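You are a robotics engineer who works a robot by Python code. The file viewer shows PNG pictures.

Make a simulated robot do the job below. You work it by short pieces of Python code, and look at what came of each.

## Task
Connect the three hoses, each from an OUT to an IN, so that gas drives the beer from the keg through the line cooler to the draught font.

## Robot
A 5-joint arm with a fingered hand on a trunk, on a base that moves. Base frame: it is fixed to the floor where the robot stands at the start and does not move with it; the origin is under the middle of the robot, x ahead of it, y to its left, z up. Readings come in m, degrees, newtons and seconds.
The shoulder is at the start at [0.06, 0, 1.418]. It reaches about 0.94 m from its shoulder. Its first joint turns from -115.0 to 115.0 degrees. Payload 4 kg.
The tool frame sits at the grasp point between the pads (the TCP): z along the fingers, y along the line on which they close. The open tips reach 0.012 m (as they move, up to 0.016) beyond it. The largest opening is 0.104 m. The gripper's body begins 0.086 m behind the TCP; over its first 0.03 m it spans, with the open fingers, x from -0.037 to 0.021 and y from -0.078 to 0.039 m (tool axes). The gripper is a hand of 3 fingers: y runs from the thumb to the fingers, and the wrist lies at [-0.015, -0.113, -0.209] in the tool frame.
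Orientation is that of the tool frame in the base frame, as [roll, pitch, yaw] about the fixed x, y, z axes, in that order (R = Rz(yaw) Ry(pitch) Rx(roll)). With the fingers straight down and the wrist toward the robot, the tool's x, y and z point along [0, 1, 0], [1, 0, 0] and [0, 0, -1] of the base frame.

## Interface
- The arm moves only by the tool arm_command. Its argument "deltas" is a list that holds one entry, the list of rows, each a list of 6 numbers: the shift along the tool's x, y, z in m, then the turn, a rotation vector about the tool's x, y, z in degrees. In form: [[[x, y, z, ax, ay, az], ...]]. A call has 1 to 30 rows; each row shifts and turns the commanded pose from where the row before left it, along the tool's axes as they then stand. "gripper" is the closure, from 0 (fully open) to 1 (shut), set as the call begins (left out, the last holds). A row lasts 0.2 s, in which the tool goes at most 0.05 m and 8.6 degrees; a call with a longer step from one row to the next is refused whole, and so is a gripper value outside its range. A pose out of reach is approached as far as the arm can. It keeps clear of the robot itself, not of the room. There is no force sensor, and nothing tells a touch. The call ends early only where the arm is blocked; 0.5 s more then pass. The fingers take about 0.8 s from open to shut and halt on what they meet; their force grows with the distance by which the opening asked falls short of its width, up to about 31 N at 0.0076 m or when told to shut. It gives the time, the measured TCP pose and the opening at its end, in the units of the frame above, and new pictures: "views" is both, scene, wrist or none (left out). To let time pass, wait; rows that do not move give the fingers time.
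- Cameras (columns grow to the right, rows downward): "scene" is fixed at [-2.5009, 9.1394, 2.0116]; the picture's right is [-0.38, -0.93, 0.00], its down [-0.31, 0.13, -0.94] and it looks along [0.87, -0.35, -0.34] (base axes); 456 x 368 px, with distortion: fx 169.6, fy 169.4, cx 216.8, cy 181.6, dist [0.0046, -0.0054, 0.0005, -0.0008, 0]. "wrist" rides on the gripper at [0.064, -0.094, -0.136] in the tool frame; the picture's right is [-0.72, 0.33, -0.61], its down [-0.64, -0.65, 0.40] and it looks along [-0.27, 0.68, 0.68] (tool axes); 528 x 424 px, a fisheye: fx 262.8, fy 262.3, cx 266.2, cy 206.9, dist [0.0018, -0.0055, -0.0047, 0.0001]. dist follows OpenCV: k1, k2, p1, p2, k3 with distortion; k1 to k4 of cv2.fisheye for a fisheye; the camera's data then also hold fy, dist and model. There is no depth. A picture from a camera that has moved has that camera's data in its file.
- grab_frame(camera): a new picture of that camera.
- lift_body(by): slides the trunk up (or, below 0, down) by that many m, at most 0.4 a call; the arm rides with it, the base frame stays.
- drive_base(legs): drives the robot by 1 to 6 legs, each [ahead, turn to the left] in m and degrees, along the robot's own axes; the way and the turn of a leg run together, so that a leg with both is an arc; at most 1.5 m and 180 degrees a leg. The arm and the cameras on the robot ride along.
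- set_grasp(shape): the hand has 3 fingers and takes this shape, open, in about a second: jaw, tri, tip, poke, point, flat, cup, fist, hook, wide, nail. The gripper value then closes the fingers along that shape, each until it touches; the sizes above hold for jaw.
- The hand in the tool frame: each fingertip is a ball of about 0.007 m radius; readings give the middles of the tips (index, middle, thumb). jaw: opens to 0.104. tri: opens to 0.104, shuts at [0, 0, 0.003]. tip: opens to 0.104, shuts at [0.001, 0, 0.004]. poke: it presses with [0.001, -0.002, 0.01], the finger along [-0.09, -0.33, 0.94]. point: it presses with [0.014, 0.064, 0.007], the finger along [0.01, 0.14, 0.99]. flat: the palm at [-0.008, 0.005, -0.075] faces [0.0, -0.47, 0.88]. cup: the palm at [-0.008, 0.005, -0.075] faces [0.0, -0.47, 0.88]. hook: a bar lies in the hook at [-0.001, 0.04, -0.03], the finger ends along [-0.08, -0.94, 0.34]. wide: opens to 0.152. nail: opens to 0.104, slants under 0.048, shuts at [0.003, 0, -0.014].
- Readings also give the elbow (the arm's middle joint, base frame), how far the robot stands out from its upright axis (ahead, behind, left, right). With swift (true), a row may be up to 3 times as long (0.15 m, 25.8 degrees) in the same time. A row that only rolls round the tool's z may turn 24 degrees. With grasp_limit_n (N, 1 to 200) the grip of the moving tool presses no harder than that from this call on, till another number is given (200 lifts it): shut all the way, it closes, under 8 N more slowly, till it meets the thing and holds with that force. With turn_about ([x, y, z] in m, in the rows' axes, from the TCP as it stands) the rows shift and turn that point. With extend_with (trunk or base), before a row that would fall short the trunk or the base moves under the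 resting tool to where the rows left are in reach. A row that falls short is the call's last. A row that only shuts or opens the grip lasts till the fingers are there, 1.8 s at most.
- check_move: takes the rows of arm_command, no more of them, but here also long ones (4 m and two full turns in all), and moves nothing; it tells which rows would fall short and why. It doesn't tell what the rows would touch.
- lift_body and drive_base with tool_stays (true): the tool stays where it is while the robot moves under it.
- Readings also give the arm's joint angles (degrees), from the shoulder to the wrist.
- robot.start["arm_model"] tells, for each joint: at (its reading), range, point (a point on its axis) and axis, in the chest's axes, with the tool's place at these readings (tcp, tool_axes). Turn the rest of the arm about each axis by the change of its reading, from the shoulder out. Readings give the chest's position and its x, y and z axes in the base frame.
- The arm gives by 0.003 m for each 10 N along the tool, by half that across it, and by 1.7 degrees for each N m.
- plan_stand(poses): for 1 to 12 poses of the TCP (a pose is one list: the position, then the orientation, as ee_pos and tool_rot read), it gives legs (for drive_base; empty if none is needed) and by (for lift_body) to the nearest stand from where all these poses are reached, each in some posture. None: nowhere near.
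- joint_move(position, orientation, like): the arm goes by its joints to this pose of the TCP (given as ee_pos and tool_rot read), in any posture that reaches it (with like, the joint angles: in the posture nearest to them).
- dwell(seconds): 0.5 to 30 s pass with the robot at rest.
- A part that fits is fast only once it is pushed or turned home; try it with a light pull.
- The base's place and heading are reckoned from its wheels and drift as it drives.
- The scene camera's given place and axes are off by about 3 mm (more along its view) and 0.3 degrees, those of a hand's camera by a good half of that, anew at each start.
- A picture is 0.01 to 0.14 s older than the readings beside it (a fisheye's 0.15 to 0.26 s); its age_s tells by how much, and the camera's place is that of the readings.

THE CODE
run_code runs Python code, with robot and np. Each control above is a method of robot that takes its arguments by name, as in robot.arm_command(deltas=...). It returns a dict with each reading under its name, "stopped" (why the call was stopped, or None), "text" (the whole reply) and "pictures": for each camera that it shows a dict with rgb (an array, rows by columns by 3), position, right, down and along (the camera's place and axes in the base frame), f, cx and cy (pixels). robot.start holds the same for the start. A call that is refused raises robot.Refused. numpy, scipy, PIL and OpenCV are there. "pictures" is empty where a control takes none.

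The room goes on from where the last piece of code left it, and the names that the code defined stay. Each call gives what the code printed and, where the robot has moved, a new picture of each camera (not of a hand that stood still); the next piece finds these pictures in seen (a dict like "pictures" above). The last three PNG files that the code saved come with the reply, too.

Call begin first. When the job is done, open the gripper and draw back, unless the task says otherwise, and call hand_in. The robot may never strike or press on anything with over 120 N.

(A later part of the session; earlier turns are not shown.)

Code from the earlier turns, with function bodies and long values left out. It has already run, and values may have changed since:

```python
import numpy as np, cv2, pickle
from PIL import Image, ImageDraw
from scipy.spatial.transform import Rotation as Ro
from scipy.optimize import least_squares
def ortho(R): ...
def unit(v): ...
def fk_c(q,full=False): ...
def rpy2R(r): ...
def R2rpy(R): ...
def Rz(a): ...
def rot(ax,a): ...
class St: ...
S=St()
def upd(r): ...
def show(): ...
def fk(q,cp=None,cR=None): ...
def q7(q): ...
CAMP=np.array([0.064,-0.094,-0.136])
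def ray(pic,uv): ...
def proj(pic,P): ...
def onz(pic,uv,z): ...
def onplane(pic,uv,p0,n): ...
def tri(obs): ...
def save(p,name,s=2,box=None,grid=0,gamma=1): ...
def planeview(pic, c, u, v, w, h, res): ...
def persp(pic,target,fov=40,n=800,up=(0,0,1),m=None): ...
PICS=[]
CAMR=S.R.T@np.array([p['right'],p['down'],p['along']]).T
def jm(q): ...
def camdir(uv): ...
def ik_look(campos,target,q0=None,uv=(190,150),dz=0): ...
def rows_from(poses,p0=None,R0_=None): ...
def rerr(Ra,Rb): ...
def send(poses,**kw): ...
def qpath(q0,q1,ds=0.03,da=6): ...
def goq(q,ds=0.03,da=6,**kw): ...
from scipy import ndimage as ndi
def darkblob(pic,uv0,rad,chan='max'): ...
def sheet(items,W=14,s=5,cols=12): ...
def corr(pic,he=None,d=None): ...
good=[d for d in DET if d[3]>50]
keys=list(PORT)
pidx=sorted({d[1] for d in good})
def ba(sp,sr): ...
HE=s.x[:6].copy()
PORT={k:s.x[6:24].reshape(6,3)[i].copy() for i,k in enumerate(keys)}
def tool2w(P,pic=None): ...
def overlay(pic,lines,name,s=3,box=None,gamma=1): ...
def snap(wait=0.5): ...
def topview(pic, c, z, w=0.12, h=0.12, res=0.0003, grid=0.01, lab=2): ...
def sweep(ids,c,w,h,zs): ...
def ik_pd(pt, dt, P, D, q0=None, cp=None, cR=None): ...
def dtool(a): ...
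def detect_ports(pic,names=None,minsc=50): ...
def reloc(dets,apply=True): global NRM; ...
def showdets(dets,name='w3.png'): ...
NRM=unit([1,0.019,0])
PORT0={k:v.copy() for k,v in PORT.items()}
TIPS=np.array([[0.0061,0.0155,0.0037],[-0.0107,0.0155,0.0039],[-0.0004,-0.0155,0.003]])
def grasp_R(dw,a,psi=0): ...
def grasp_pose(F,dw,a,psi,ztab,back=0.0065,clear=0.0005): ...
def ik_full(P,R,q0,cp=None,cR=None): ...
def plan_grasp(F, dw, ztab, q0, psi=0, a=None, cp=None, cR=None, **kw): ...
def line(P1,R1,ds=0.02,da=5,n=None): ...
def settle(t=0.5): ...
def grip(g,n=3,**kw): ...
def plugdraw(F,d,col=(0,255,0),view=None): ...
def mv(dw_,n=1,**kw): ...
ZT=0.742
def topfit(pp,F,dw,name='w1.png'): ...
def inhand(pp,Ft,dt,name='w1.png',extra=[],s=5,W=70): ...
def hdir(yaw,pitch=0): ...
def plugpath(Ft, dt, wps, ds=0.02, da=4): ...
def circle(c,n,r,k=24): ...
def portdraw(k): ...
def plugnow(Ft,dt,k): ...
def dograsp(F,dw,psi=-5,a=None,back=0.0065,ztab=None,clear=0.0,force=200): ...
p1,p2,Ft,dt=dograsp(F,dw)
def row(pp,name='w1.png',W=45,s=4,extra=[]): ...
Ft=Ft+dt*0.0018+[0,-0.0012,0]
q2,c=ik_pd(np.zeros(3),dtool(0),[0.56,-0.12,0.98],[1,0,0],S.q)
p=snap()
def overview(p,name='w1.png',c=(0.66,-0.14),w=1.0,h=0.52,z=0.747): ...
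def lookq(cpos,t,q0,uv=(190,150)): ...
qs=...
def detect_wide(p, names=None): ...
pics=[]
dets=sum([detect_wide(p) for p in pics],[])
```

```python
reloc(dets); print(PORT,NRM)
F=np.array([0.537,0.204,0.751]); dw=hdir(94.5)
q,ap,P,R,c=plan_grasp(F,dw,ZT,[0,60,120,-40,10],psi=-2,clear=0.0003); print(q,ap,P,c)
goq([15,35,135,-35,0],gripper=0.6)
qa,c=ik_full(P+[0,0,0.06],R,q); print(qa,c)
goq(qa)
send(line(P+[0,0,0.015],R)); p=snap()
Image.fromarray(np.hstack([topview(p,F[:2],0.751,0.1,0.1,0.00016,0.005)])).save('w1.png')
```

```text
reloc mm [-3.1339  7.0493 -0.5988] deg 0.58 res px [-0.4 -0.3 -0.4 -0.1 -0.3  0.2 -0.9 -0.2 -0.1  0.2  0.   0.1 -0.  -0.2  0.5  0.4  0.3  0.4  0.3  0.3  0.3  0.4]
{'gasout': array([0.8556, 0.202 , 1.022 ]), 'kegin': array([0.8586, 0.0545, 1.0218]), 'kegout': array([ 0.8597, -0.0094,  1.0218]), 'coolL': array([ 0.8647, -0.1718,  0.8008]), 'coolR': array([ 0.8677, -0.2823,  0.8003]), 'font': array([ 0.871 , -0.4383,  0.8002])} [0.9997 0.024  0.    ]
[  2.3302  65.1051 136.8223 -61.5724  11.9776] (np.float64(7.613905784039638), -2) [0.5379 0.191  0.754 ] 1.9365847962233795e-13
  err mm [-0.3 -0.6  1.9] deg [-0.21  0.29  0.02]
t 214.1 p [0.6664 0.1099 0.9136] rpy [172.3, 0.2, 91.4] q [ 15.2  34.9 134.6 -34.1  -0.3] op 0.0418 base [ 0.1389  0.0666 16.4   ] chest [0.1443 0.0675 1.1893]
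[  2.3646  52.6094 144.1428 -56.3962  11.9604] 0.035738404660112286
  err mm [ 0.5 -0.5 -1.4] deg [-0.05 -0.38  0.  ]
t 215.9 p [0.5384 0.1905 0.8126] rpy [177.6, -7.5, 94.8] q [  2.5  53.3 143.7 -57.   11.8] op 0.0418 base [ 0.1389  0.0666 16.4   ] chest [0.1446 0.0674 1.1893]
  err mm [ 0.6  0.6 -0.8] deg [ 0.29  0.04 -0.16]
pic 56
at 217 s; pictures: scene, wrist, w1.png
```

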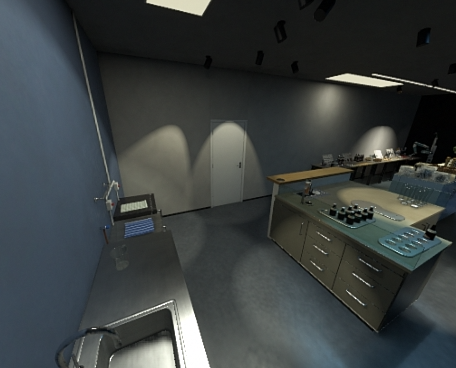

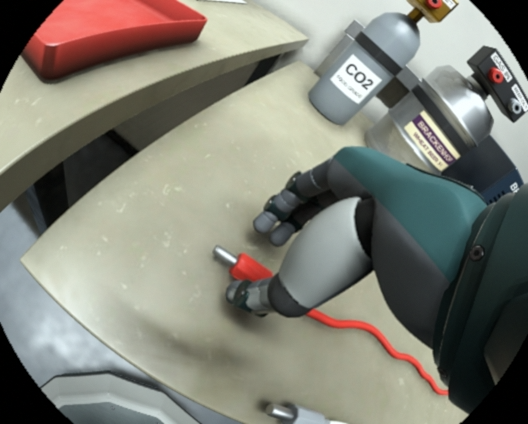

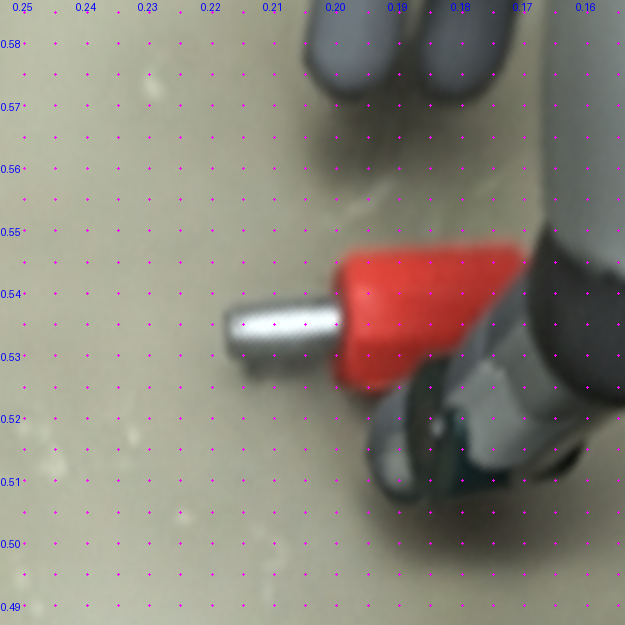

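```python
def pregrasp(F,dw,psi=-2,a=None,back=0.0058,ztab=None,clear=0.0,op=0.68):
    global GP,GR
    q,ap,P,R,c=plan_grasp(F,dw,ztab or ZT,S.q,psi=psi,a=a,clear=clear,back=back); print('grasp',q.round(1),np.round(ap,1),P,round(c,4),'tips over axis',((P+TIPS@R.T)[:,2]-F[2])*1000)
    assert c<0.05
    GP,GR=P,R
    send(line(P+[0,0,0.004],R,da=2,ds=0.006),gripper=op); r=settle(); print('off',(S.p-P)*1000,'tips z',tool2w(r['fingertips'])[:,2])
    p=snap(0); overlay(p,plugdraw(F,dw,view=p['position']),'w1.png',7,(190,205,300,305)); return p
F=np.array([0.5355,0.2005,0.751]); dw=hdir(93.5)
p1=pregrasp(F,dw)
```

```text
grasp [  2.8  65.4 137.1 -62.3  12.7] [ 8.1 -2. ] [0.5361 0.1882 0.7538] 0.0 tips over axis [ 0.5511 -2.     -0.7486]
  err mm [-1.3  1.1 -0.1] deg [-0.15  0.01  0.32]
off [-1.3306  1.0429  4.083 ] tips z [0.7558 0.7531 0.7543]
pic 57
at 219 s; pictures: scene, wrist, w1.png
```

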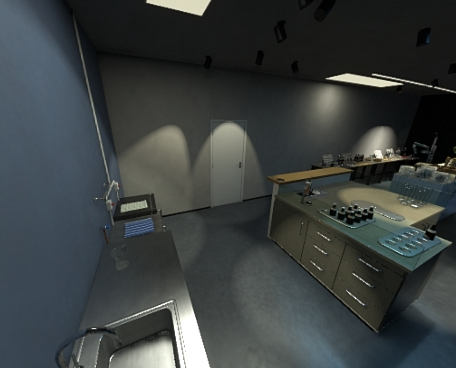

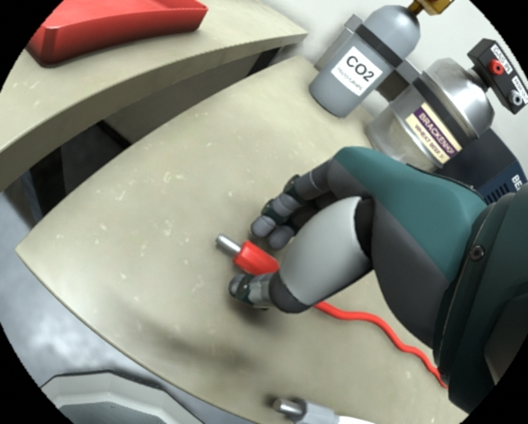

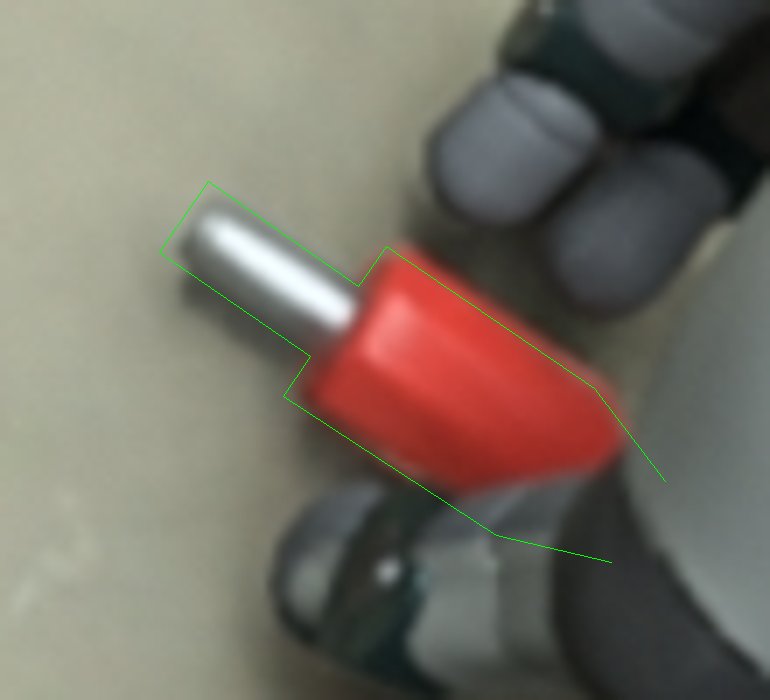

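```python
def finishgrasp(dF,press=0.0007,force=200,lift=0.02):
    global Ft,dt,F
    F=F+np.array(dF); P=GP+np.array(dF)
    Ft=GR.T@(F-P); dt=GR.T@dw
    send(line(P-[0,0,press],GR,ds=0.003)); r=settle(); print('tips z',tool2w(r['fingertips'])[:,2])
    p1=snap(0)
    grip(1,5,grasp_limit_n=6); grip(1,4,grasp_limit_n=force); p2=snap()
    mv([0,0,lift],3); p3=snap(); print(S.op,S.r['fingertips'])
    row([p1,p2,p3],W=45,s=5); return p1,p2,p3
def inhand(pp,Ft,dt,name='w1.png',extra=[],s=5,W=70):
    Fw=tool2w(Ft,pp); d=pp['tR']@dt; c=np.array([240,252])
    return overlay(pp,plugdraw(Fw,d,view=pp['position'])+extra,name,s,tuple(np.r_[c-W,c+W]))
p1,p2,p3=finishgrasp([0.0003,-0.0013,0]); print(Ft,dt)
```

```text
err mm [ 2.6 -0.8  0.1] deg [-0.25  0.   -0.28]
tips z [0.751  0.7483 0.7495]
pic 58
opening 0.0152 [ 0.0065  0.0119  0.0039 -0.0106  0.0127  0.004   0.0004 -0.0171  0.0027]
opening 0.0108 [ 0.0065  0.0119  0.0039 -0.0106  0.013   0.0041  0.0005 -0.0142  0.0016]
pic 59
pic 60
0.0106 [[0.0065, 0.0119, 0.0039], [-0.0106, 0.013, 0.0041], [0.0005, -0.0142, 0.0016]]
[0.0118 0.     0.0045] [ 0.9901 -0.      0.1402]
at 225 s; pictures: scene, wrist, w1.png
```

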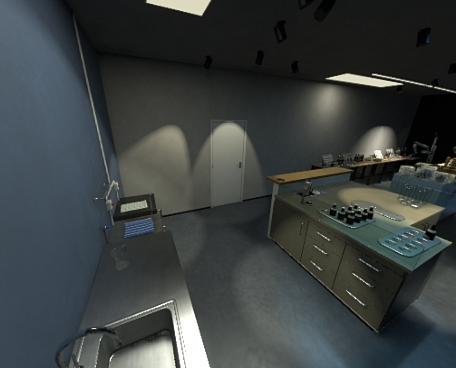

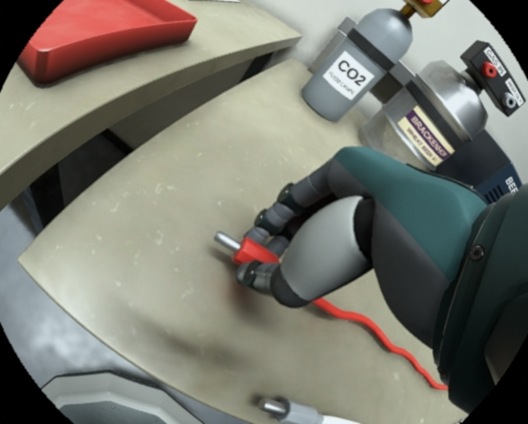

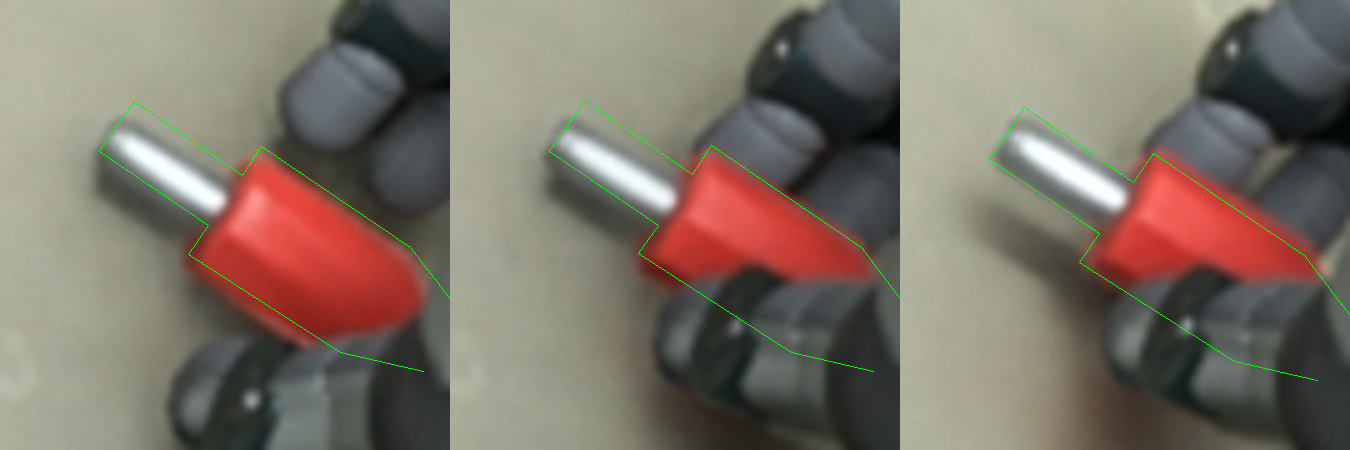

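```python
A=np.array([np.r_[p['tR'].T@(p['position']-p['tp'])*1000, np.degrees(Ro.from_matrix(CAMR.T@p['tR'].T@np.array([p['right'],p['down'],p['along']]).T).as_rotvec())] for p in PICS])
print(A[-14:].round(2)); print(np.median(A,0),A.std(0))
r=robot.grab_frame(camera='wrist'); print(r['text']); print(r['pictures']['wrist']['position'],PICS[-1]['position'],S.p)
for i in range(3):
    r=robot.dwell(seconds=0.5); print(r['ee_pos'],r['tool_rot'],r['joint angles'],r['chest position'])
```

```text
[[  65.17  -94.19 -136.08    0.     -0.19    0.14]
 [  65.38  -94.89 -134.74   -0.     -0.11    0.15]
 [  64.83  -93.05 -136.6     0.04   -0.13    0.03]
 [  65.4   -95.14 -134.23    0.04   -0.13    0.12]
 [  64.86  -93.22 -136.66    0.08   -0.13    0.02]
 [  65.29  -92.87 -136.29    0.13   -0.07   -0.01]
 [  63.64  -94.02 -135.44    0.12   -0.17    0.18]
 [  65.09  -94.37 -134.5     0.07   -0.04    0.15]
 [  63.74  -93.3  -134.28   -0.02   -0.26    0.26]
 [  65.07  -93.84 -135.06    0.22   -0.14   -0.13]
 [  63.38  -91.3  -135.01    0.02   -0.13    0.15]
 [  64.29  -94.86 -137.71   -0.01   -0.29    0.19]
 [  64.27  -94.97 -137.52    0.02   -0.26    0.19]
 [  63.58  -92.51 -137.22   -0.05   -0.31    0.15]]
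[  64.1942  -93.5356 -135.4373    0.0662   -0.1342    0.13  ] [1.0023 1.0775 1.0056 0.0852 0.0845 0.0959]
taken
[0.4378 0.225  0.9134] [0.4378 0.225  0.9134] [0.5376 0.1862 0.7721]
[0.5376, 0.1862, 0.7721] [178.0, -7.8, 93.5] [3.2, 61.4, 0.0, 139.3, 0.0, -60.3, 12.5] [0.1445, 0.0673, 1.1893]
[0.5376, 0.1862, 0.7721] [178.0, -7.8, 93.5] [3.2, 61.4, 0.0, 139.3, 0.0, -60.3, 12.5] [0.1445, 0.0673, 1.1893]
[0.5376, 0.1862, 0.7721] [178.0, -7.8, 93.5] [3.2, 61.4, 0.0, 139.3, 0.0, -60.3, 12.5] [0.1445, 0.0673, 1.1893]
at 226 s; pictures: scene, wrist
```

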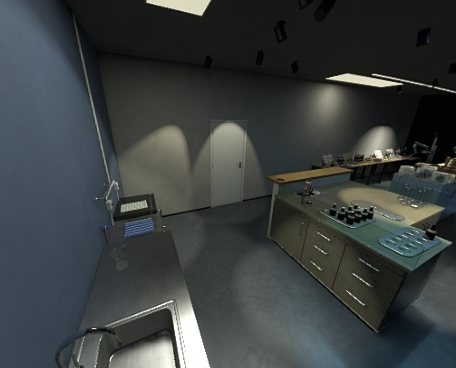

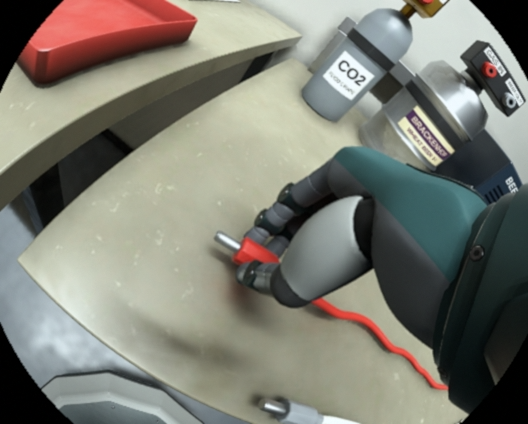

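```python
CAMPn=A[:,:3].mean(0)/1000; CAMRn=CAMR@Ro.from_rotvec(np.radians(A[:,3:].mean(0))).as_matrix()
def fuse(pic):
    C=ortho(np.array([pic['right'],pic['down'],pic['along']]).T); Rc=C@CAMRn.T
    R=ortho(Rc+pic['tR']); tp=(pic['tp']+pic['position']-R@CAMPn)/2
    C=R@CAMRn; p=dict(pic); p.update(tp=tp,tR=R,position=tp+R@CAMPn,right=C[:,0],down=C[:,1],along=C[:,2]); return p
# redo the mount calibration with fused poses
def ba2(sp,sr):
    FP={i:fuse(PICS[i]) for i in pidx}
    def res(x):
        he=x[:6]; X=x[6:24].reshape(6,3); D=x[24:].reshape(-1,6)
        cp={i:corr(FP[i],he,D[j]) for j,i in enumerate(pidx)}
        r=[(proj(cp[i],X[keys.index(k)])-u)/0.2 for k,i,u,_,_ in good]
        return np.r_[np.ravel(r),he[:3]/0.002,he[3:]/np.radians(0.25),(D[:,:3]/sp).ravel(),(D[:,3:]/np.radians(sr)).ravel()]
    return least_squares(res,np.r_[np.zeros(6),np.ravel([PORT0[k] for k in keys]),np.zeros(6*len(pidx))],x_scale=1e-3)
s=ba2(0.0005,0.05); print(s.cost,s.x[:3]*1000,np.degrees(s.x[3:6]),HE[:3]*1000); print((s.x[6:24].reshape(6,3)-[PORT0[k] for k in keys])*1000)
def snap(wait=0.5):
    if wait: upd(robot.dwell(seconds=wait))
    r=robot.grab_frame(camera='wrist'); p=dict(r['pictures']['wrist']); p['tp']=S.p.copy(); p['tR']=S.R.copy(); p['base']=S.base.copy(); p['q']=S.q.copy()
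    PICS.append(p); print('pic',len(PICS)-1); return corr(fuse(p))
pp=[snap(0)]
wps=[([0.57,0.225,0.85],hdir(85,8)),([0.64,0.235,0.94],hdir(58,10)),([0.72,0.22,1.01],hdir(25,5))]
poses,qs=plugpath(Ft,dt,wps,ds=0.015,da=3); print(qs[::3].round(0))
for w in wps:
    poses,qs=plugpath(Ft,dt,[w],ds=0.015,da=3); send(poses); pp.append(snap()); print(S.op,S.r['fingertips'],S.q)
    if S.op<0.005: break
row(pp,W=45)
Image.fromarray(np.hstack([p['rgb'] for p in pp[1:]])).save('w2.png')
```

```text
24.05667519422147 [ 0.7022  1.6063 -2.2551] [-0.1386 -0.2321 -0.0276] [ 0.7362  1.1193 -2.6069]
[[-0.1018 -0.3001 -0.0213]
 [ 0.1369 -0.3522 -0.0629]
 [ 0.1683 -0.3573 -0.0157]
 [ 0.3014 -0.4348 -0.4433]
 [ 0.2397 -0.3473 -0.489 ]
 [ 0.4169 -0.352  -0.5779]]
pic 61
[[  3.  59. 140. -58.  14.]
 [  2.  52. 142. -53.  20.]
 [  1.  45. 143. -48.  25.]
 [  2.  36. 138. -26.  34.]
 [  3.  31. 133. -11.  42.]
 [  3.  28. 128.   1.  51.]
 [  4.  28. 123.  10.  58.]
 [  5.  27. 118.  18.  65.]
 [  6.  28. 113.  25.  72.]
 [  6.  28. 108.  32.  80.]]
  err mm [-0.7 -0.8  1.8] deg [ 0.05  0.08 -0.32]
pic 62
0.0112 [[0.0066, 0.0113, 0.0044], [-0.0081, 0.0134, 0.004], [0.001, -0.0154, 0.0023]] [  1.5  44.5 142.7 -47.3  25.6]
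  err mm [-0.1 -0.6  0.6] deg [-0.18 -0.1   0.2 ]
pic 63
0.011 [[0.0055, 0.0107, 0.004], [-0.0099, 0.0125, 0.0027], [0.001, -0.0154, 0.0023]] [  3.3  28.4 127.6   1.2  50.2]
  err mm [ 0.5 -0.9  0.1] deg [-0.14 -0.23  0.48]
pic 64
0.0108 [[0.0055, 0.0107, 0.004], [-0.0104, 0.012, 0.0042], [-0.0011, -0.0153, 0.0019]] [  6.3  28.6 107.7  31.7  79.4]
at 236 s; pictures: scene, wrist, w1.png, w2.png
```

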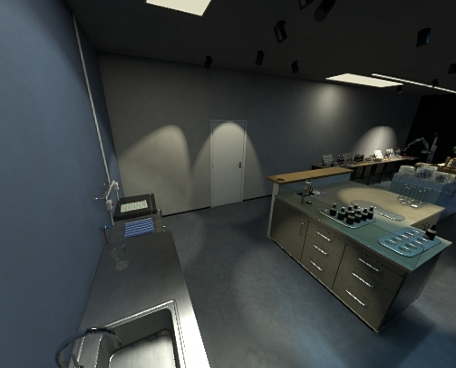

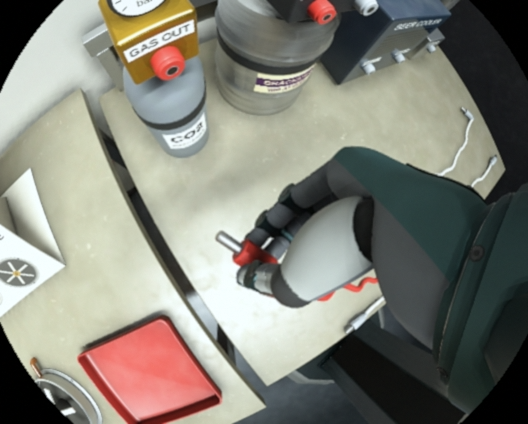

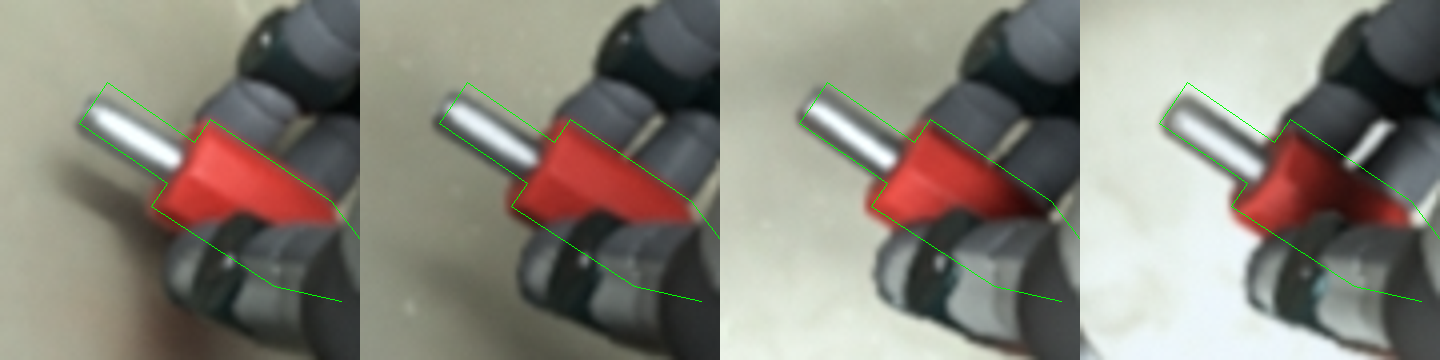

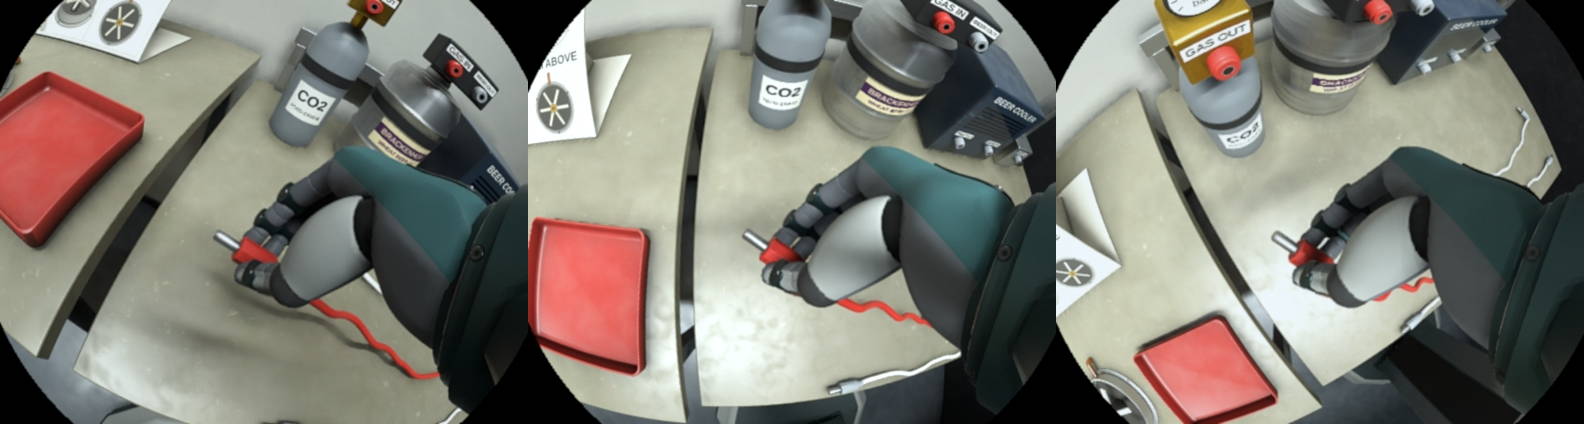

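```python
HE=s.x[:6].copy()
for k in PORT: PORT[k]=PORT[k]+[0.0002,-0.00035,-0.0002 if PORT[k][2]>0.9 else -0.0006]
def portdraw(k):
    X=PORT[k]
    return [(circle(X,NRM,0.0045),(255,0,255)),(circle(X,NRM,0.0105),(255,0,255)),(circle(X+NRM*0.018,NRM,0.0125),(0,255,255)),(np.array([X,X-NRM*0.03]),(255,255,0))]
def insview(p,k,name='w1.png',s=8,box=(160,185,290,295)):
    Fw=tool2w(Ft,p); d=p['tR']@dt
    return overlay(p,plugdraw(Fw,d,view=p['position'])+portdraw(k),name,s,box)
K='gasout'; X=PORT[K]
poses,qs=plugpath(Ft,dt,[(X-NRM*0.075,hdir(6)),(X-NRM*0.045,NRM),(X-NRM*0.030,NRM)],ds=0.01,da=3); print(qs[-1])
send(poses); p=snap(); plugnow(Ft,dt,K); print(S.op,S.r['fingertips']); insview(p,K)
```

```text
[  8.6625  41.9904  80.8619  50.6677 101.2506]
  err mm [-0.2 -0.2 -0.6] deg [ 0.04  0.04 -0.09]
pic 65
tip rel port mm: along -12.2 left 0.0 up -0.6  yaw 0.1 pitch -0.0
0.0109 [[0.0055, 0.0107, 0.004], [-0.0108, 0.0123, 0.0028], [0.0003, -0.0156, 0.0013]]
at 244 s; pictures: scene, wrist, w1.png
```

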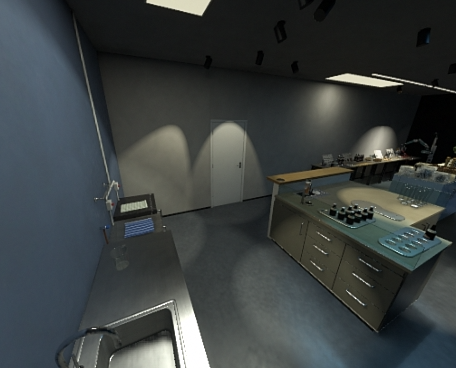

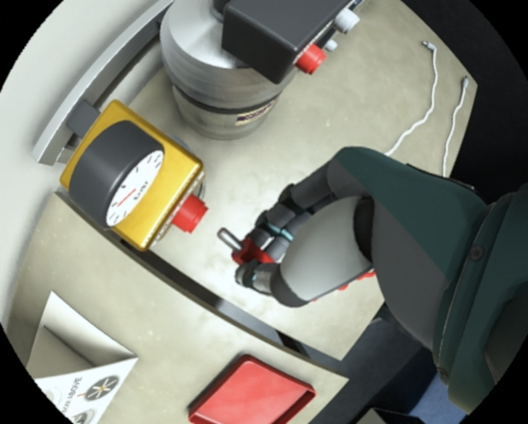

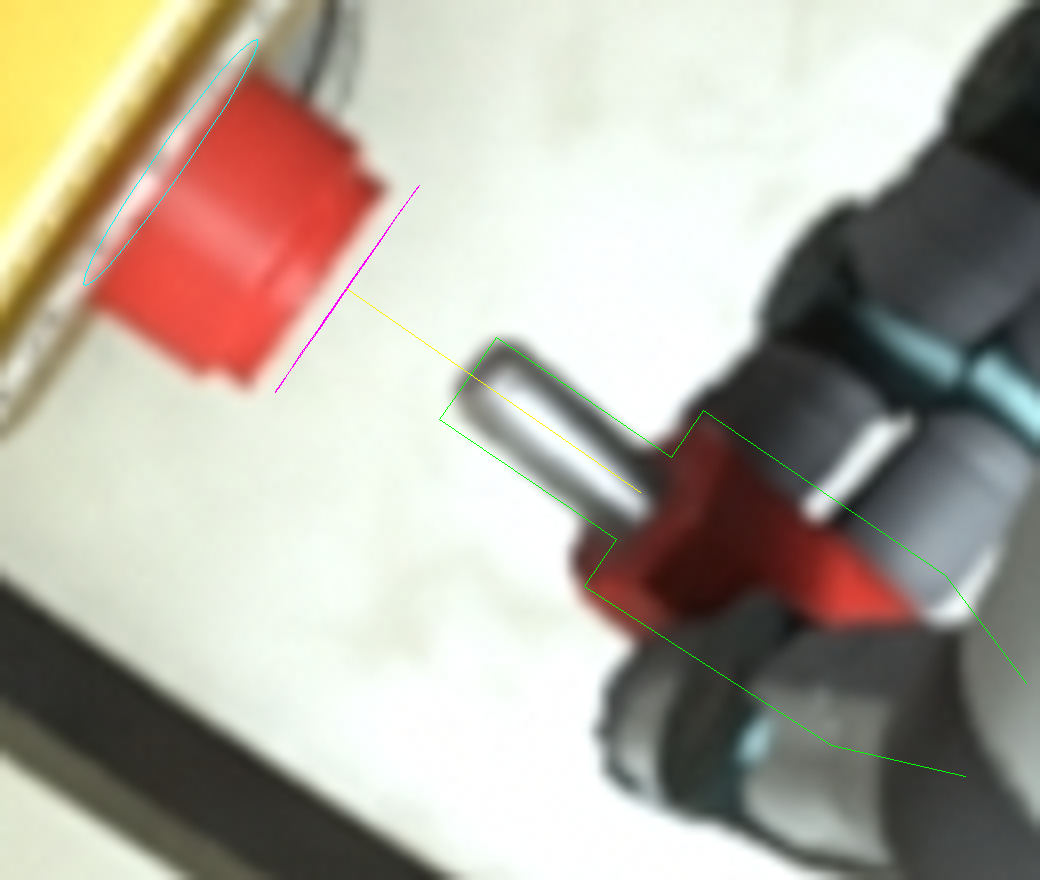

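```python
OBS=[(k,i,u,0.25) for k,i,u,_,_ in good]
def grp(i): return 0 if i<22 else 1 if i<53 else 2
def Tg(g,X,G): return X if g==0 else np.array([0.865,-0.1,0])+Rz(G[g-1][2])@(X-[0.865,-0.1,0])+[G[g-1][0],G[g-1][1],0]
G0=[[-0.002,-0.007,-0.29],[-0.005,0.0,0.29]]
PORTkeep={k:v.copy() for k,v in PORT.items()}; items=[]
for i in [22,23,24,25,26,36,37,46,47,51,53,54,55,62,63,64]:
    PORT={k:Tg(grp(i),PORT0[k],G0) for k in PORT0}; p=corr(fuse(PICS[i]))
    for k in PORT:
        X=PORT[k]; uv=proj(p,X); v=X-p['position']; rad=0.0048/np.linalg.norm(v)*262
        if not(10<uv[0]<518 and 10<uv[1]<414) or np.hypot(uv[0]-266,uv[1]-207)>280 or rad<2.5 or unit(v)[0]<0.3: continue
        try: u,sc,ax=darkblob(p,uv,rad*(0.8 if unit(v)[0]<0.6 else 1))
        except: continue
        if sc>35: items.append((k,i,u,sc,uv))
PORT=PORTkeep
sheet([(PICS[i],u,[(u,(0,255,0)),(uv,(255,0,255))],f'{j} {k} {i} {sc:.0f}') for j,(k,i,u,sc,uv) in enumerate(items)],cols=10).save('w2.png')
save(PICS[65],'w1.png',12,(168,190,268,275),grid=10,gamma=0.6)
```

```text
at 244 s; pictures: w2.png, w1.png
```

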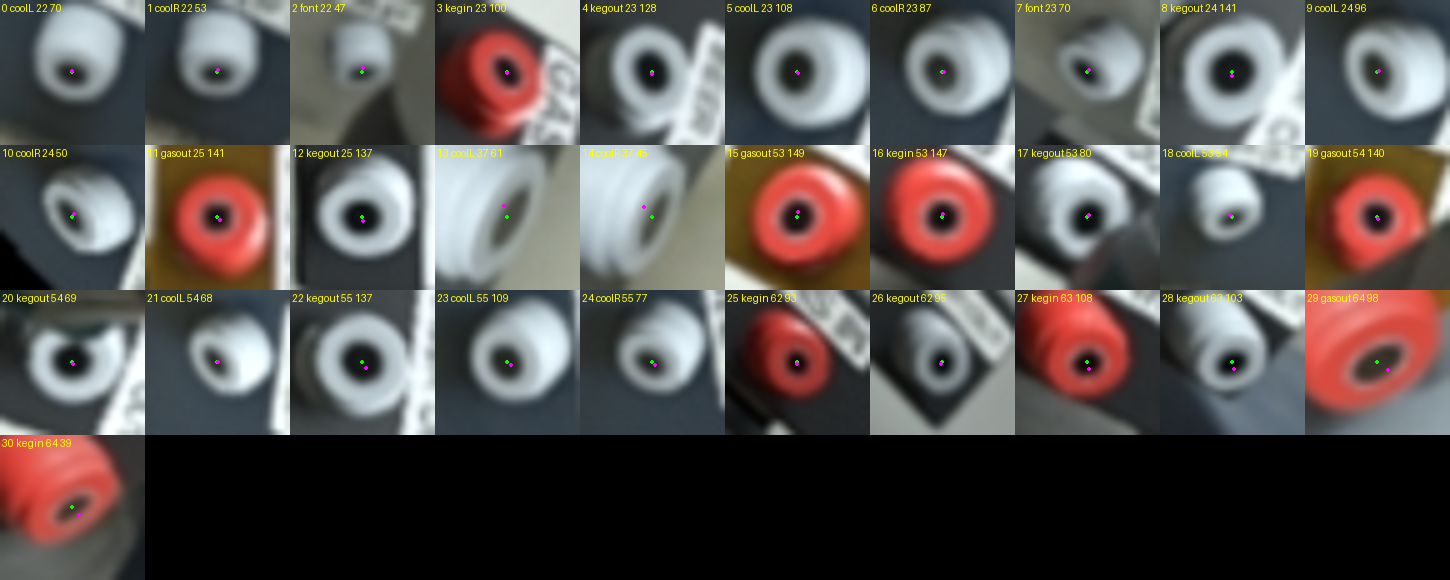

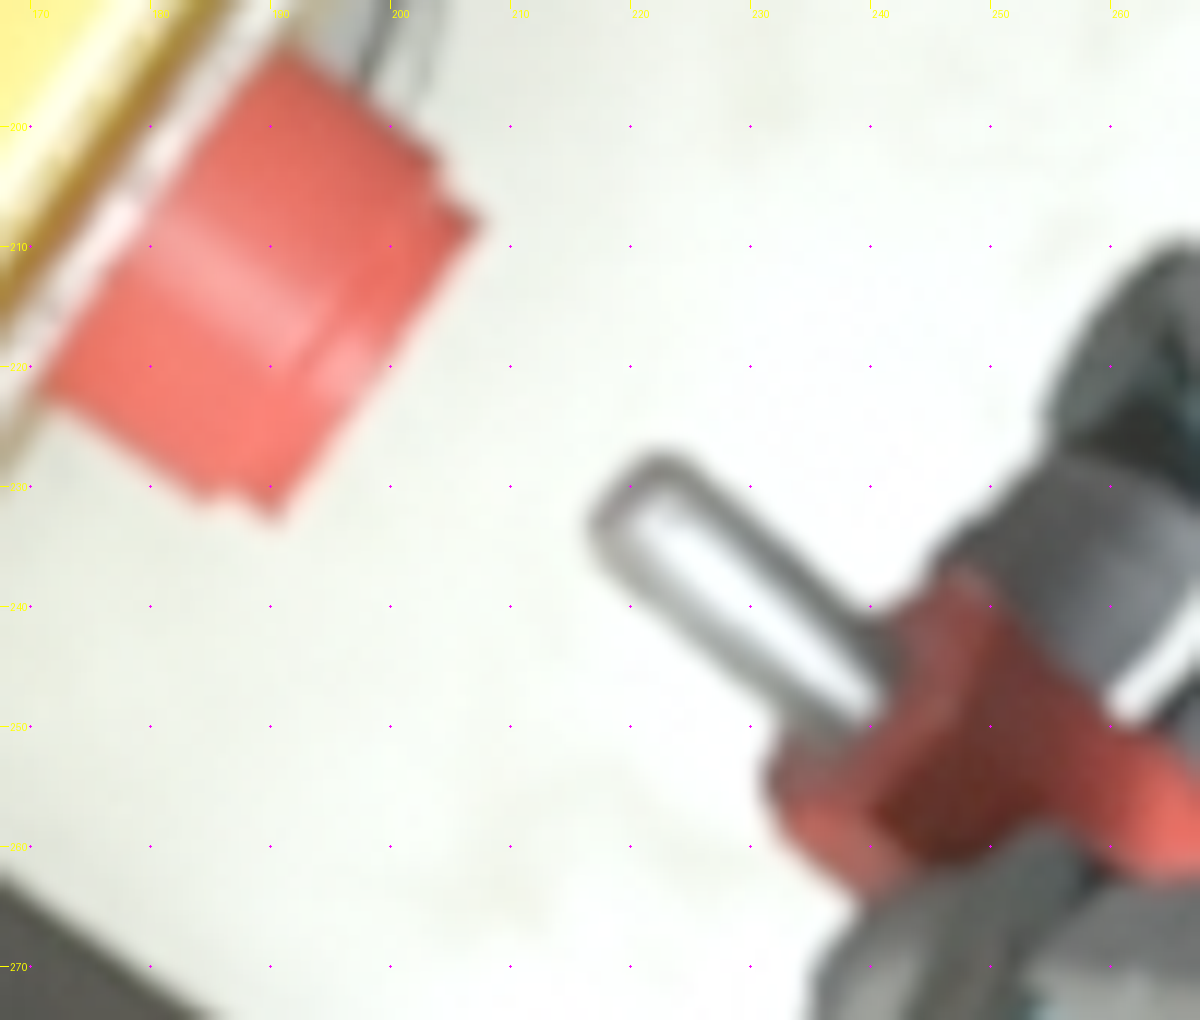

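```python
OBS=[(k,i,u,0.25) for k,i,u,_,_ in good]
for j,(k,i,u,sc,uv) in enumerate(items):
    if j in (13,14,29,30): continue
    OBS.append((k,i,u,0.3))
OBS+= [('coolL',37,items[13][2]+[0.2,0.2],0.5),('coolL' if items[14][0]=='coolL' else 'coolR',37,items[14][2]+[0.4,0.2],0.5),('gasout',64,items[29][2]+[0.1,0.3],0.4),('kegin',64,items[30][2]+[0,0.3],0.4),('gasout',65,np.array([199.2,220.5]),0.3)]
def fullba(OBS,ng):
    ids=sorted({o[1] for o in OBS}); FP={i:fuse(PICS[i]) for i in ids}
    def unpack(x): return x[:6],x[6:24].reshape(6,3),x[24:24+3*ng].reshape(ng,3),x[24+3*ng:].reshape(-1,6)
    def res(x):
        he,X,G,D=unpack(x); G=G*[1,1,57.3]
        cp={i:corr(FP[i],he,D[j]) for j,i in enumerate(ids)}
        r=[(proj(cp[i],Tg(grp(i),X[keys.index(k)],G))-u)/sg for k,i,u,sg in OBS]
        return np.r_[np.ravel(r),he[:3]/0.002,he[3:]/np.radians(0.25),(D[:,:3]/0.0005).ravel(),(D[:,3:]/np.radians(0.06)).ravel()]
    s=least_squares(res,np.r_[HE,np.ravel([PORT0[k] for k in keys]),(np.array(G0)/[1,1,57.3]).ravel(),np.zeros(6*len(ids))],x_scale=1e-3)
    he,X,G,D=unpack(s.x); cov=np.linalg.inv(s.jac.T@s.jac)
    print('cost',s.cost,len(OBS),'he',he[:3]*1000,np.degrees(he[3:]),'sd',np.sqrt(np.diag(cov))[:9]*1000); print(X); print(G*[1,1,57.3])
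    print(np.c_[ids,D[:,:3]*1000,np.degrees(D[:,3:])].round(2)[-8:])
    return he,X,G*[1,1,57.3]
he,Xs,G=fullba(OBS,2)
for k in keys: print(k,(Tg(2,Xs[keys.index(k)],G)-PORT[k])*1000)
```

```text
cost 31.255785348224205 69 he [ 0.4891  1.1964 -1.4708] [-0.1889 -0.2585 -0.0176] sd [0.4706 0.3341 0.4122 0.9631 0.9225 0.659  0.7414 0.3633 0.3638]
[[ 0.8639  0.202   1.0213]
 [ 0.8662  0.0539  1.0212]
 [ 0.8671 -0.0101  1.0213]
 [ 0.8701 -0.1727  0.8002]
 [ 0.872  -0.2828  0.8   ]
 [ 0.8748 -0.4384  0.7997]]
[[-0.0027 -0.0059 -0.5444]
 [-0.005   0.0007  0.1828]]
[[37.    0.49 -0.28  0.12 -0.   -0.    0.  ]
 [53.    0.02  0.61  0.25  0.03 -0.02  0.03]
 [54.    0.17  0.03  0.03 -0.01  0.   -0.  ]
 [55.   -0.05 -0.55  0.36 -0.   -0.01 -0.03]
 [62.    0.12  0.19 -0.15 -0.    0.02  0.02]
 [63.   -0.17 -0.06 -0.31  0.02  0.01 -0.01]
 [64.   -0.06 -0.01  0.1  -0.   -0.   -0.  ]
 [65.   -0.04 -0.2  -0.02 -0.    0.   -0.  ]]
gasout [ 2.2546  0.9994 -0.4585]
kegin [ 1.9127  0.4402 -0.3719]
kegout [ 1.9412  0.3385 -0.3707]
coolL [0.4871 0.1516 0.0337]
coolR [-0.2575  0.5471  0.2802]
font [-0.262   0.883   0.0884]
at 244 s; pictures: none, as the robot has not moved
```

```python
HE=he.copy(); PORT0={k:Xs[keys.index(k)].copy() for k in keys}; PORT={k:Tg(2,PORT0[k],G) for k in keys}; NRM=hdir(1.16)
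def toolcam():
    p=dict(PICS[0]); C=CAMRn; p.update(tp=np.zeros(3),tR=np.eye(3),position=CAMPn,right=C[:,0],down=C[:,1],along=C[:,2]); return corr(p)
TC=toolcam()
def viewang(Ft,dt): return np.degrees(np.arcsin(unit(TC['position']-Ft)@dt))
def fitplug(tip,face,va,F0,d0,sva=3,sz=3):
    # F0,d0: pose at the grasp; the axis keeps its depth at the thumb
    piv0=F0+d0*(0.001-F0[0])/d0[0]
    def un(x): return x[:3],unit(rot([0,0,1],x[4])@rot([0,1,0],x[3])@d0)
    def res(x):
        F,d=un(x); piv=F+d*(0.001-F[0])/d[0]
        return np.r_[(proj(TC,F+0.018*d)-tip)/0.4,(proj(TC,F)-face)/0.5,(viewang(F,d)-va)/sva if va is not None else 0,(piv[2]-piv0[2])/0.0007,x[4]/sz,x[3]/15,(piv[1]+0.001)/0.002]
    s=least_squares(res,np.r_[F0,0,0],x_scale=[1e-3]*3+[1,1]); F,d=un(s.x)
    print('F',F*1000,'rot y,z',s.x[3:].round(1),'view angle',round(viewang(F,d),1),'res',s.fun.round(1)); return F,d
def plugdraw3(F,d,view):
    return plugdraw(F,d,view=view)+[(circle(F,d,0.0085),(0,255,255)),(circle(F+d*0.0175,d,0.0037),(0,255,255))]
def insview(p,k,name='w1.png',s=9,box=(170,190,285,285),gamma=0.7):
    Fw=tool2w(Ft,p); d=p['tR']@dt
    return overlay(p,plugdraw3(Fw,d,p['position'])+portdraw(k),name,s,box,gamma)
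Ft0,dt0=Ft.copy(),dt.copy(); print(viewang(Ft,dt))
Ft,dt=fitplug([219.2,230.1],[239.7,249.0],21,Ft0,dt0); plugnow(Ft,dt,K)
insview(corr(fuse(PICS[65])),K,'w2.png')
poses,qs=plugpath(Ft,dt,[(PORT[K]-NRM*0.032,NRM)],ds=0.01,da=2); print(qs[-1],'cam',poses[-1][0]+poses[-1][1]@CAMP)
```

```text
10.188231160500472
F [13.1522 -2.7954  2.0547] rot y,z [11.9  1.3] view angle 19.3 res [ 0.8  0.9 -0.9 -1.3 -0.6 -0.2  0.4  0.8 -1. ]
tip rel port mm: along -13.9 left -3.0 up 6.4  yaw -8.0 pitch 8.5
[ 9.0622 48.7498 68.1608 65.3446 92.7747] cam [0.884  0.1967 1.1844]
at 244 s; pictures: w2.png
```

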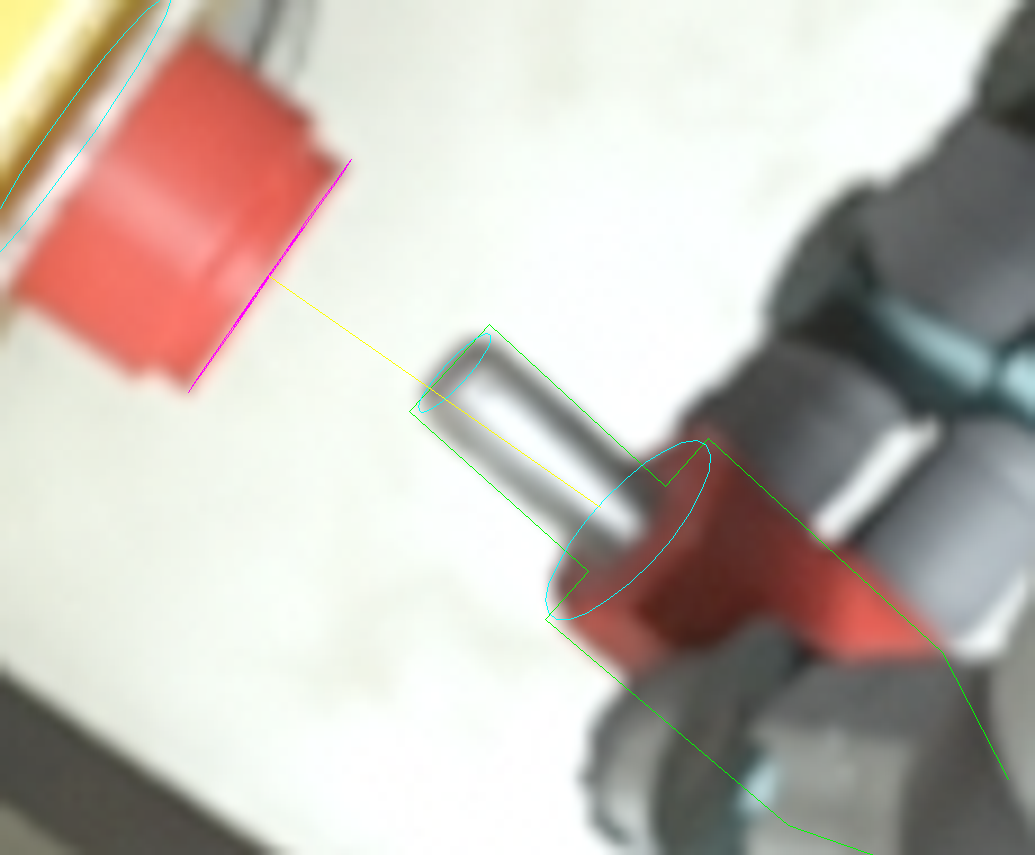

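```python
def plugnow(Ft,dt,k,p=None):
    tp,tR=(S.p,S.R) if p is None else (p['tp'],p['tR'])
    Fw=tp+tR@Ft; d=tR@dt; tip=Fw+0.018*d; side=np.cross([0,0,1],NRM); e=tip-PORT[k]
    out=np.array([e@NRM,e@side,e[2]])
    print('tip rel port mm: along %.1f left %.1f up %.1f'%tuple(out*1000),' yaw %.1f pitch %.1f'%(np.degrees(np.arcsin(d@side)),np.degrees(np.arcsin(d[2])))); return out
def aim(k,gap,pitch=0,yaw=0,up=0,left=0,ds=0.006,da=1.5):
    d=hdir(np.degrees(np.arctan2(NRM[1],NRM[0]))+yaw,pitch); side=np.cross([0,0,1],NRM)
    tip=PORT[k]-NRM*gap+[0,0,up]+side*left
    poses,qs=plugpath(Ft,dt,[(tip-0.018*d,d)],ds=ds,da=da); send(poses)
aim(K,0.007,pitch=1); p=snap(); plugnow(Ft,dt,K,p); print(S.op,S.r['fingertips'],S.r['stands out'])
insview(p,K,'w1.png'); save(p,'w2.png',12,(178,195,268,275),grid=10,gamma=0.6)
```

```text
err mm [-0.8  0.7 -0.2] deg [-0.03 -0.06  0.16]
pic 66
tip rel port mm: along -7.7 left 0.8 up 0.2  yaw 0.1 pitch 1.1
0.0102 [[0.006, 0.01, 0.0038], [-0.0114, 0.0114, 0.0038], [0.0003, -0.0156, 0.0013]] [0.772, 0.286, 0.326, 0.326]
at 251 s; pictures: scene, wrist, w1.png, w2.png
```

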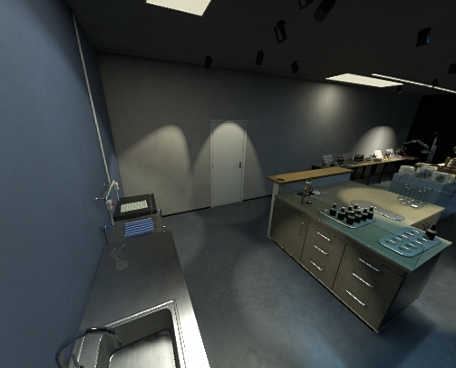

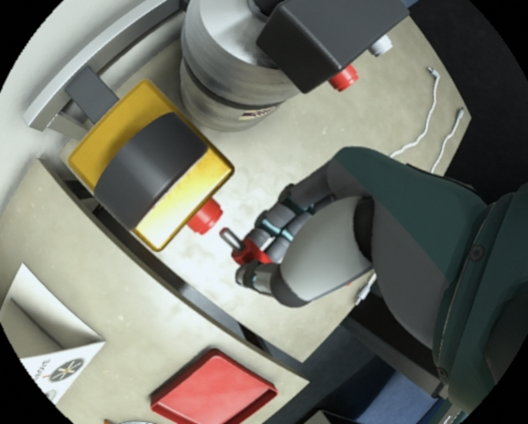

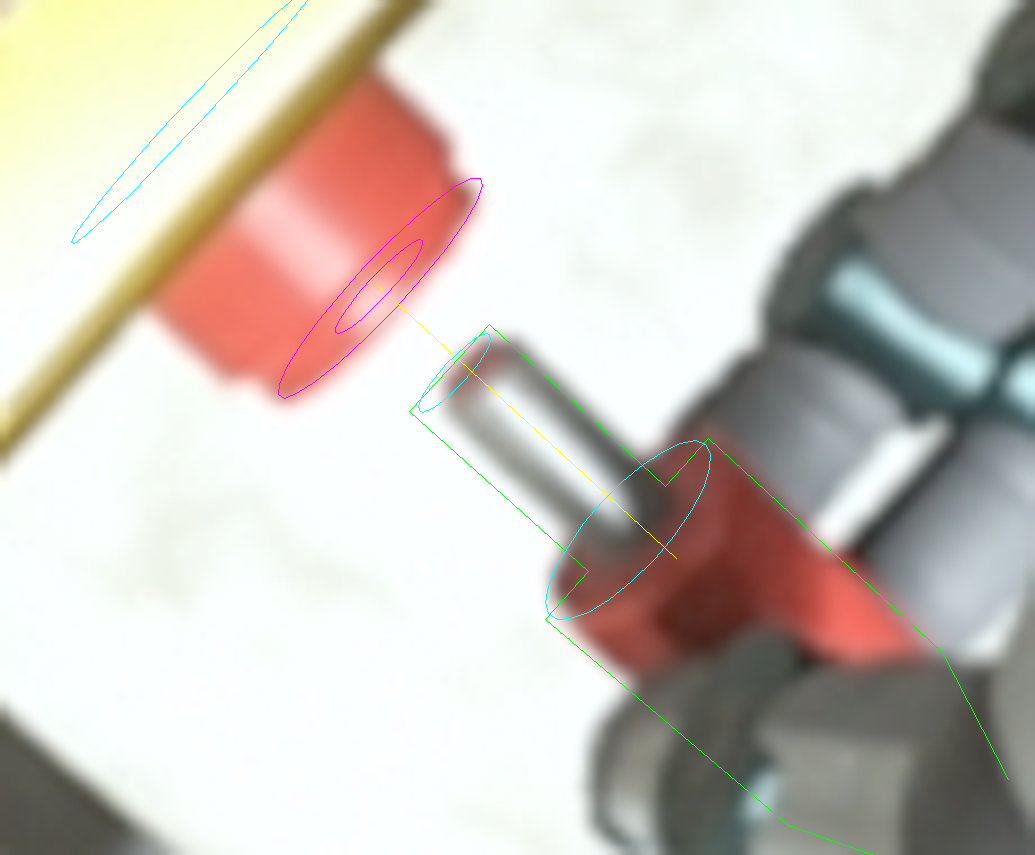

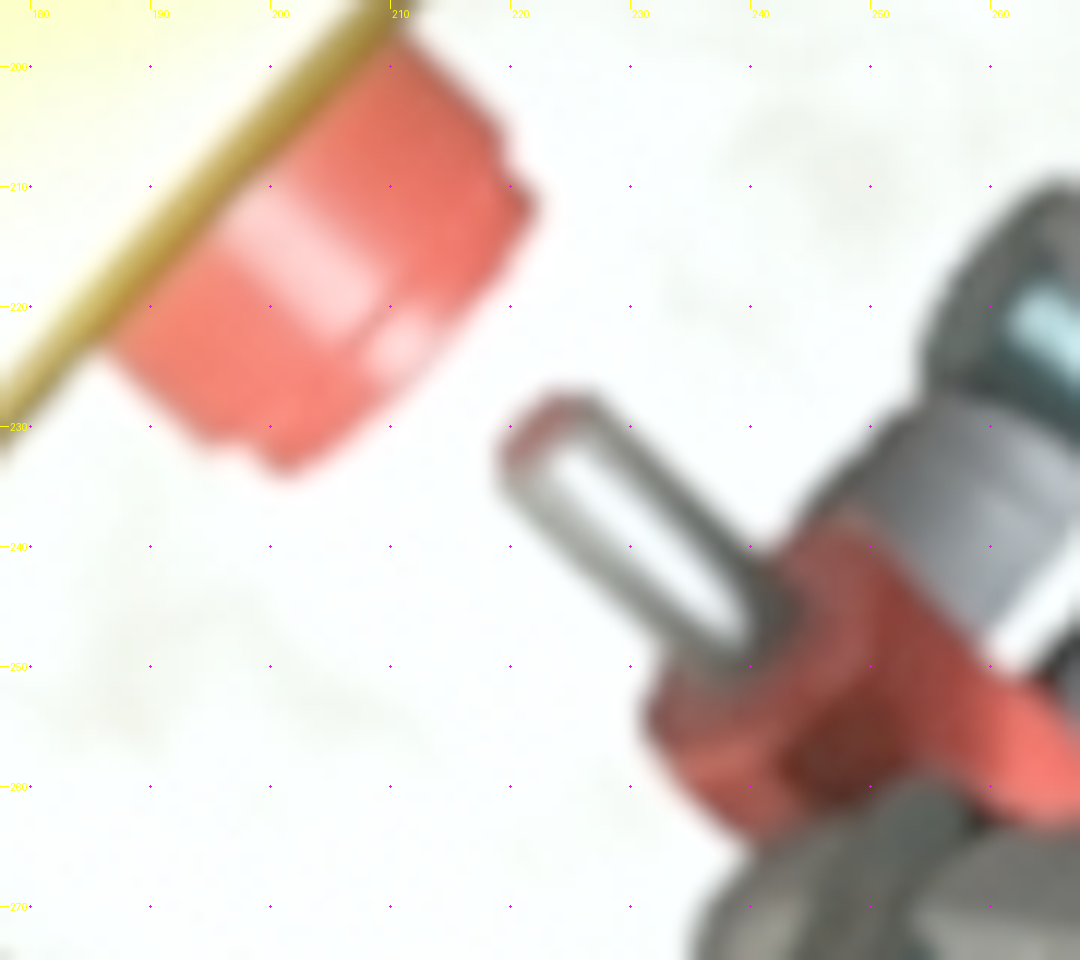

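```python
p2=snap(4)
Ft,dt=fitplug([222.5,230.0],[239.7,248.0],29,Ft0,dt0,sva=2); plugnow(Ft,dt,K,p2)
insview(p2,K,'w1.png'); 
Image.fromarray(np.hstack([np.array(save(x,None,9,(200,210,270,275),grid=10,gamma=0.6)) for x in (p,p2)])).save('w2.png')
```

```text
pic 67
F [13.3843 -3.4133  0.296 ] rot y,z [21.6 -1.6] view angle 28.9 res [-0.3 -0.3  0.7  0.2 -0.   0.4 -0.5  1.4 -1. ]
tip rel port mm: along -7.8 left -0.8 up 4.9  yaw -3.4 pitch 10.6
at 258 s; pictures: scene, wrist, w1.png, w2.png
```

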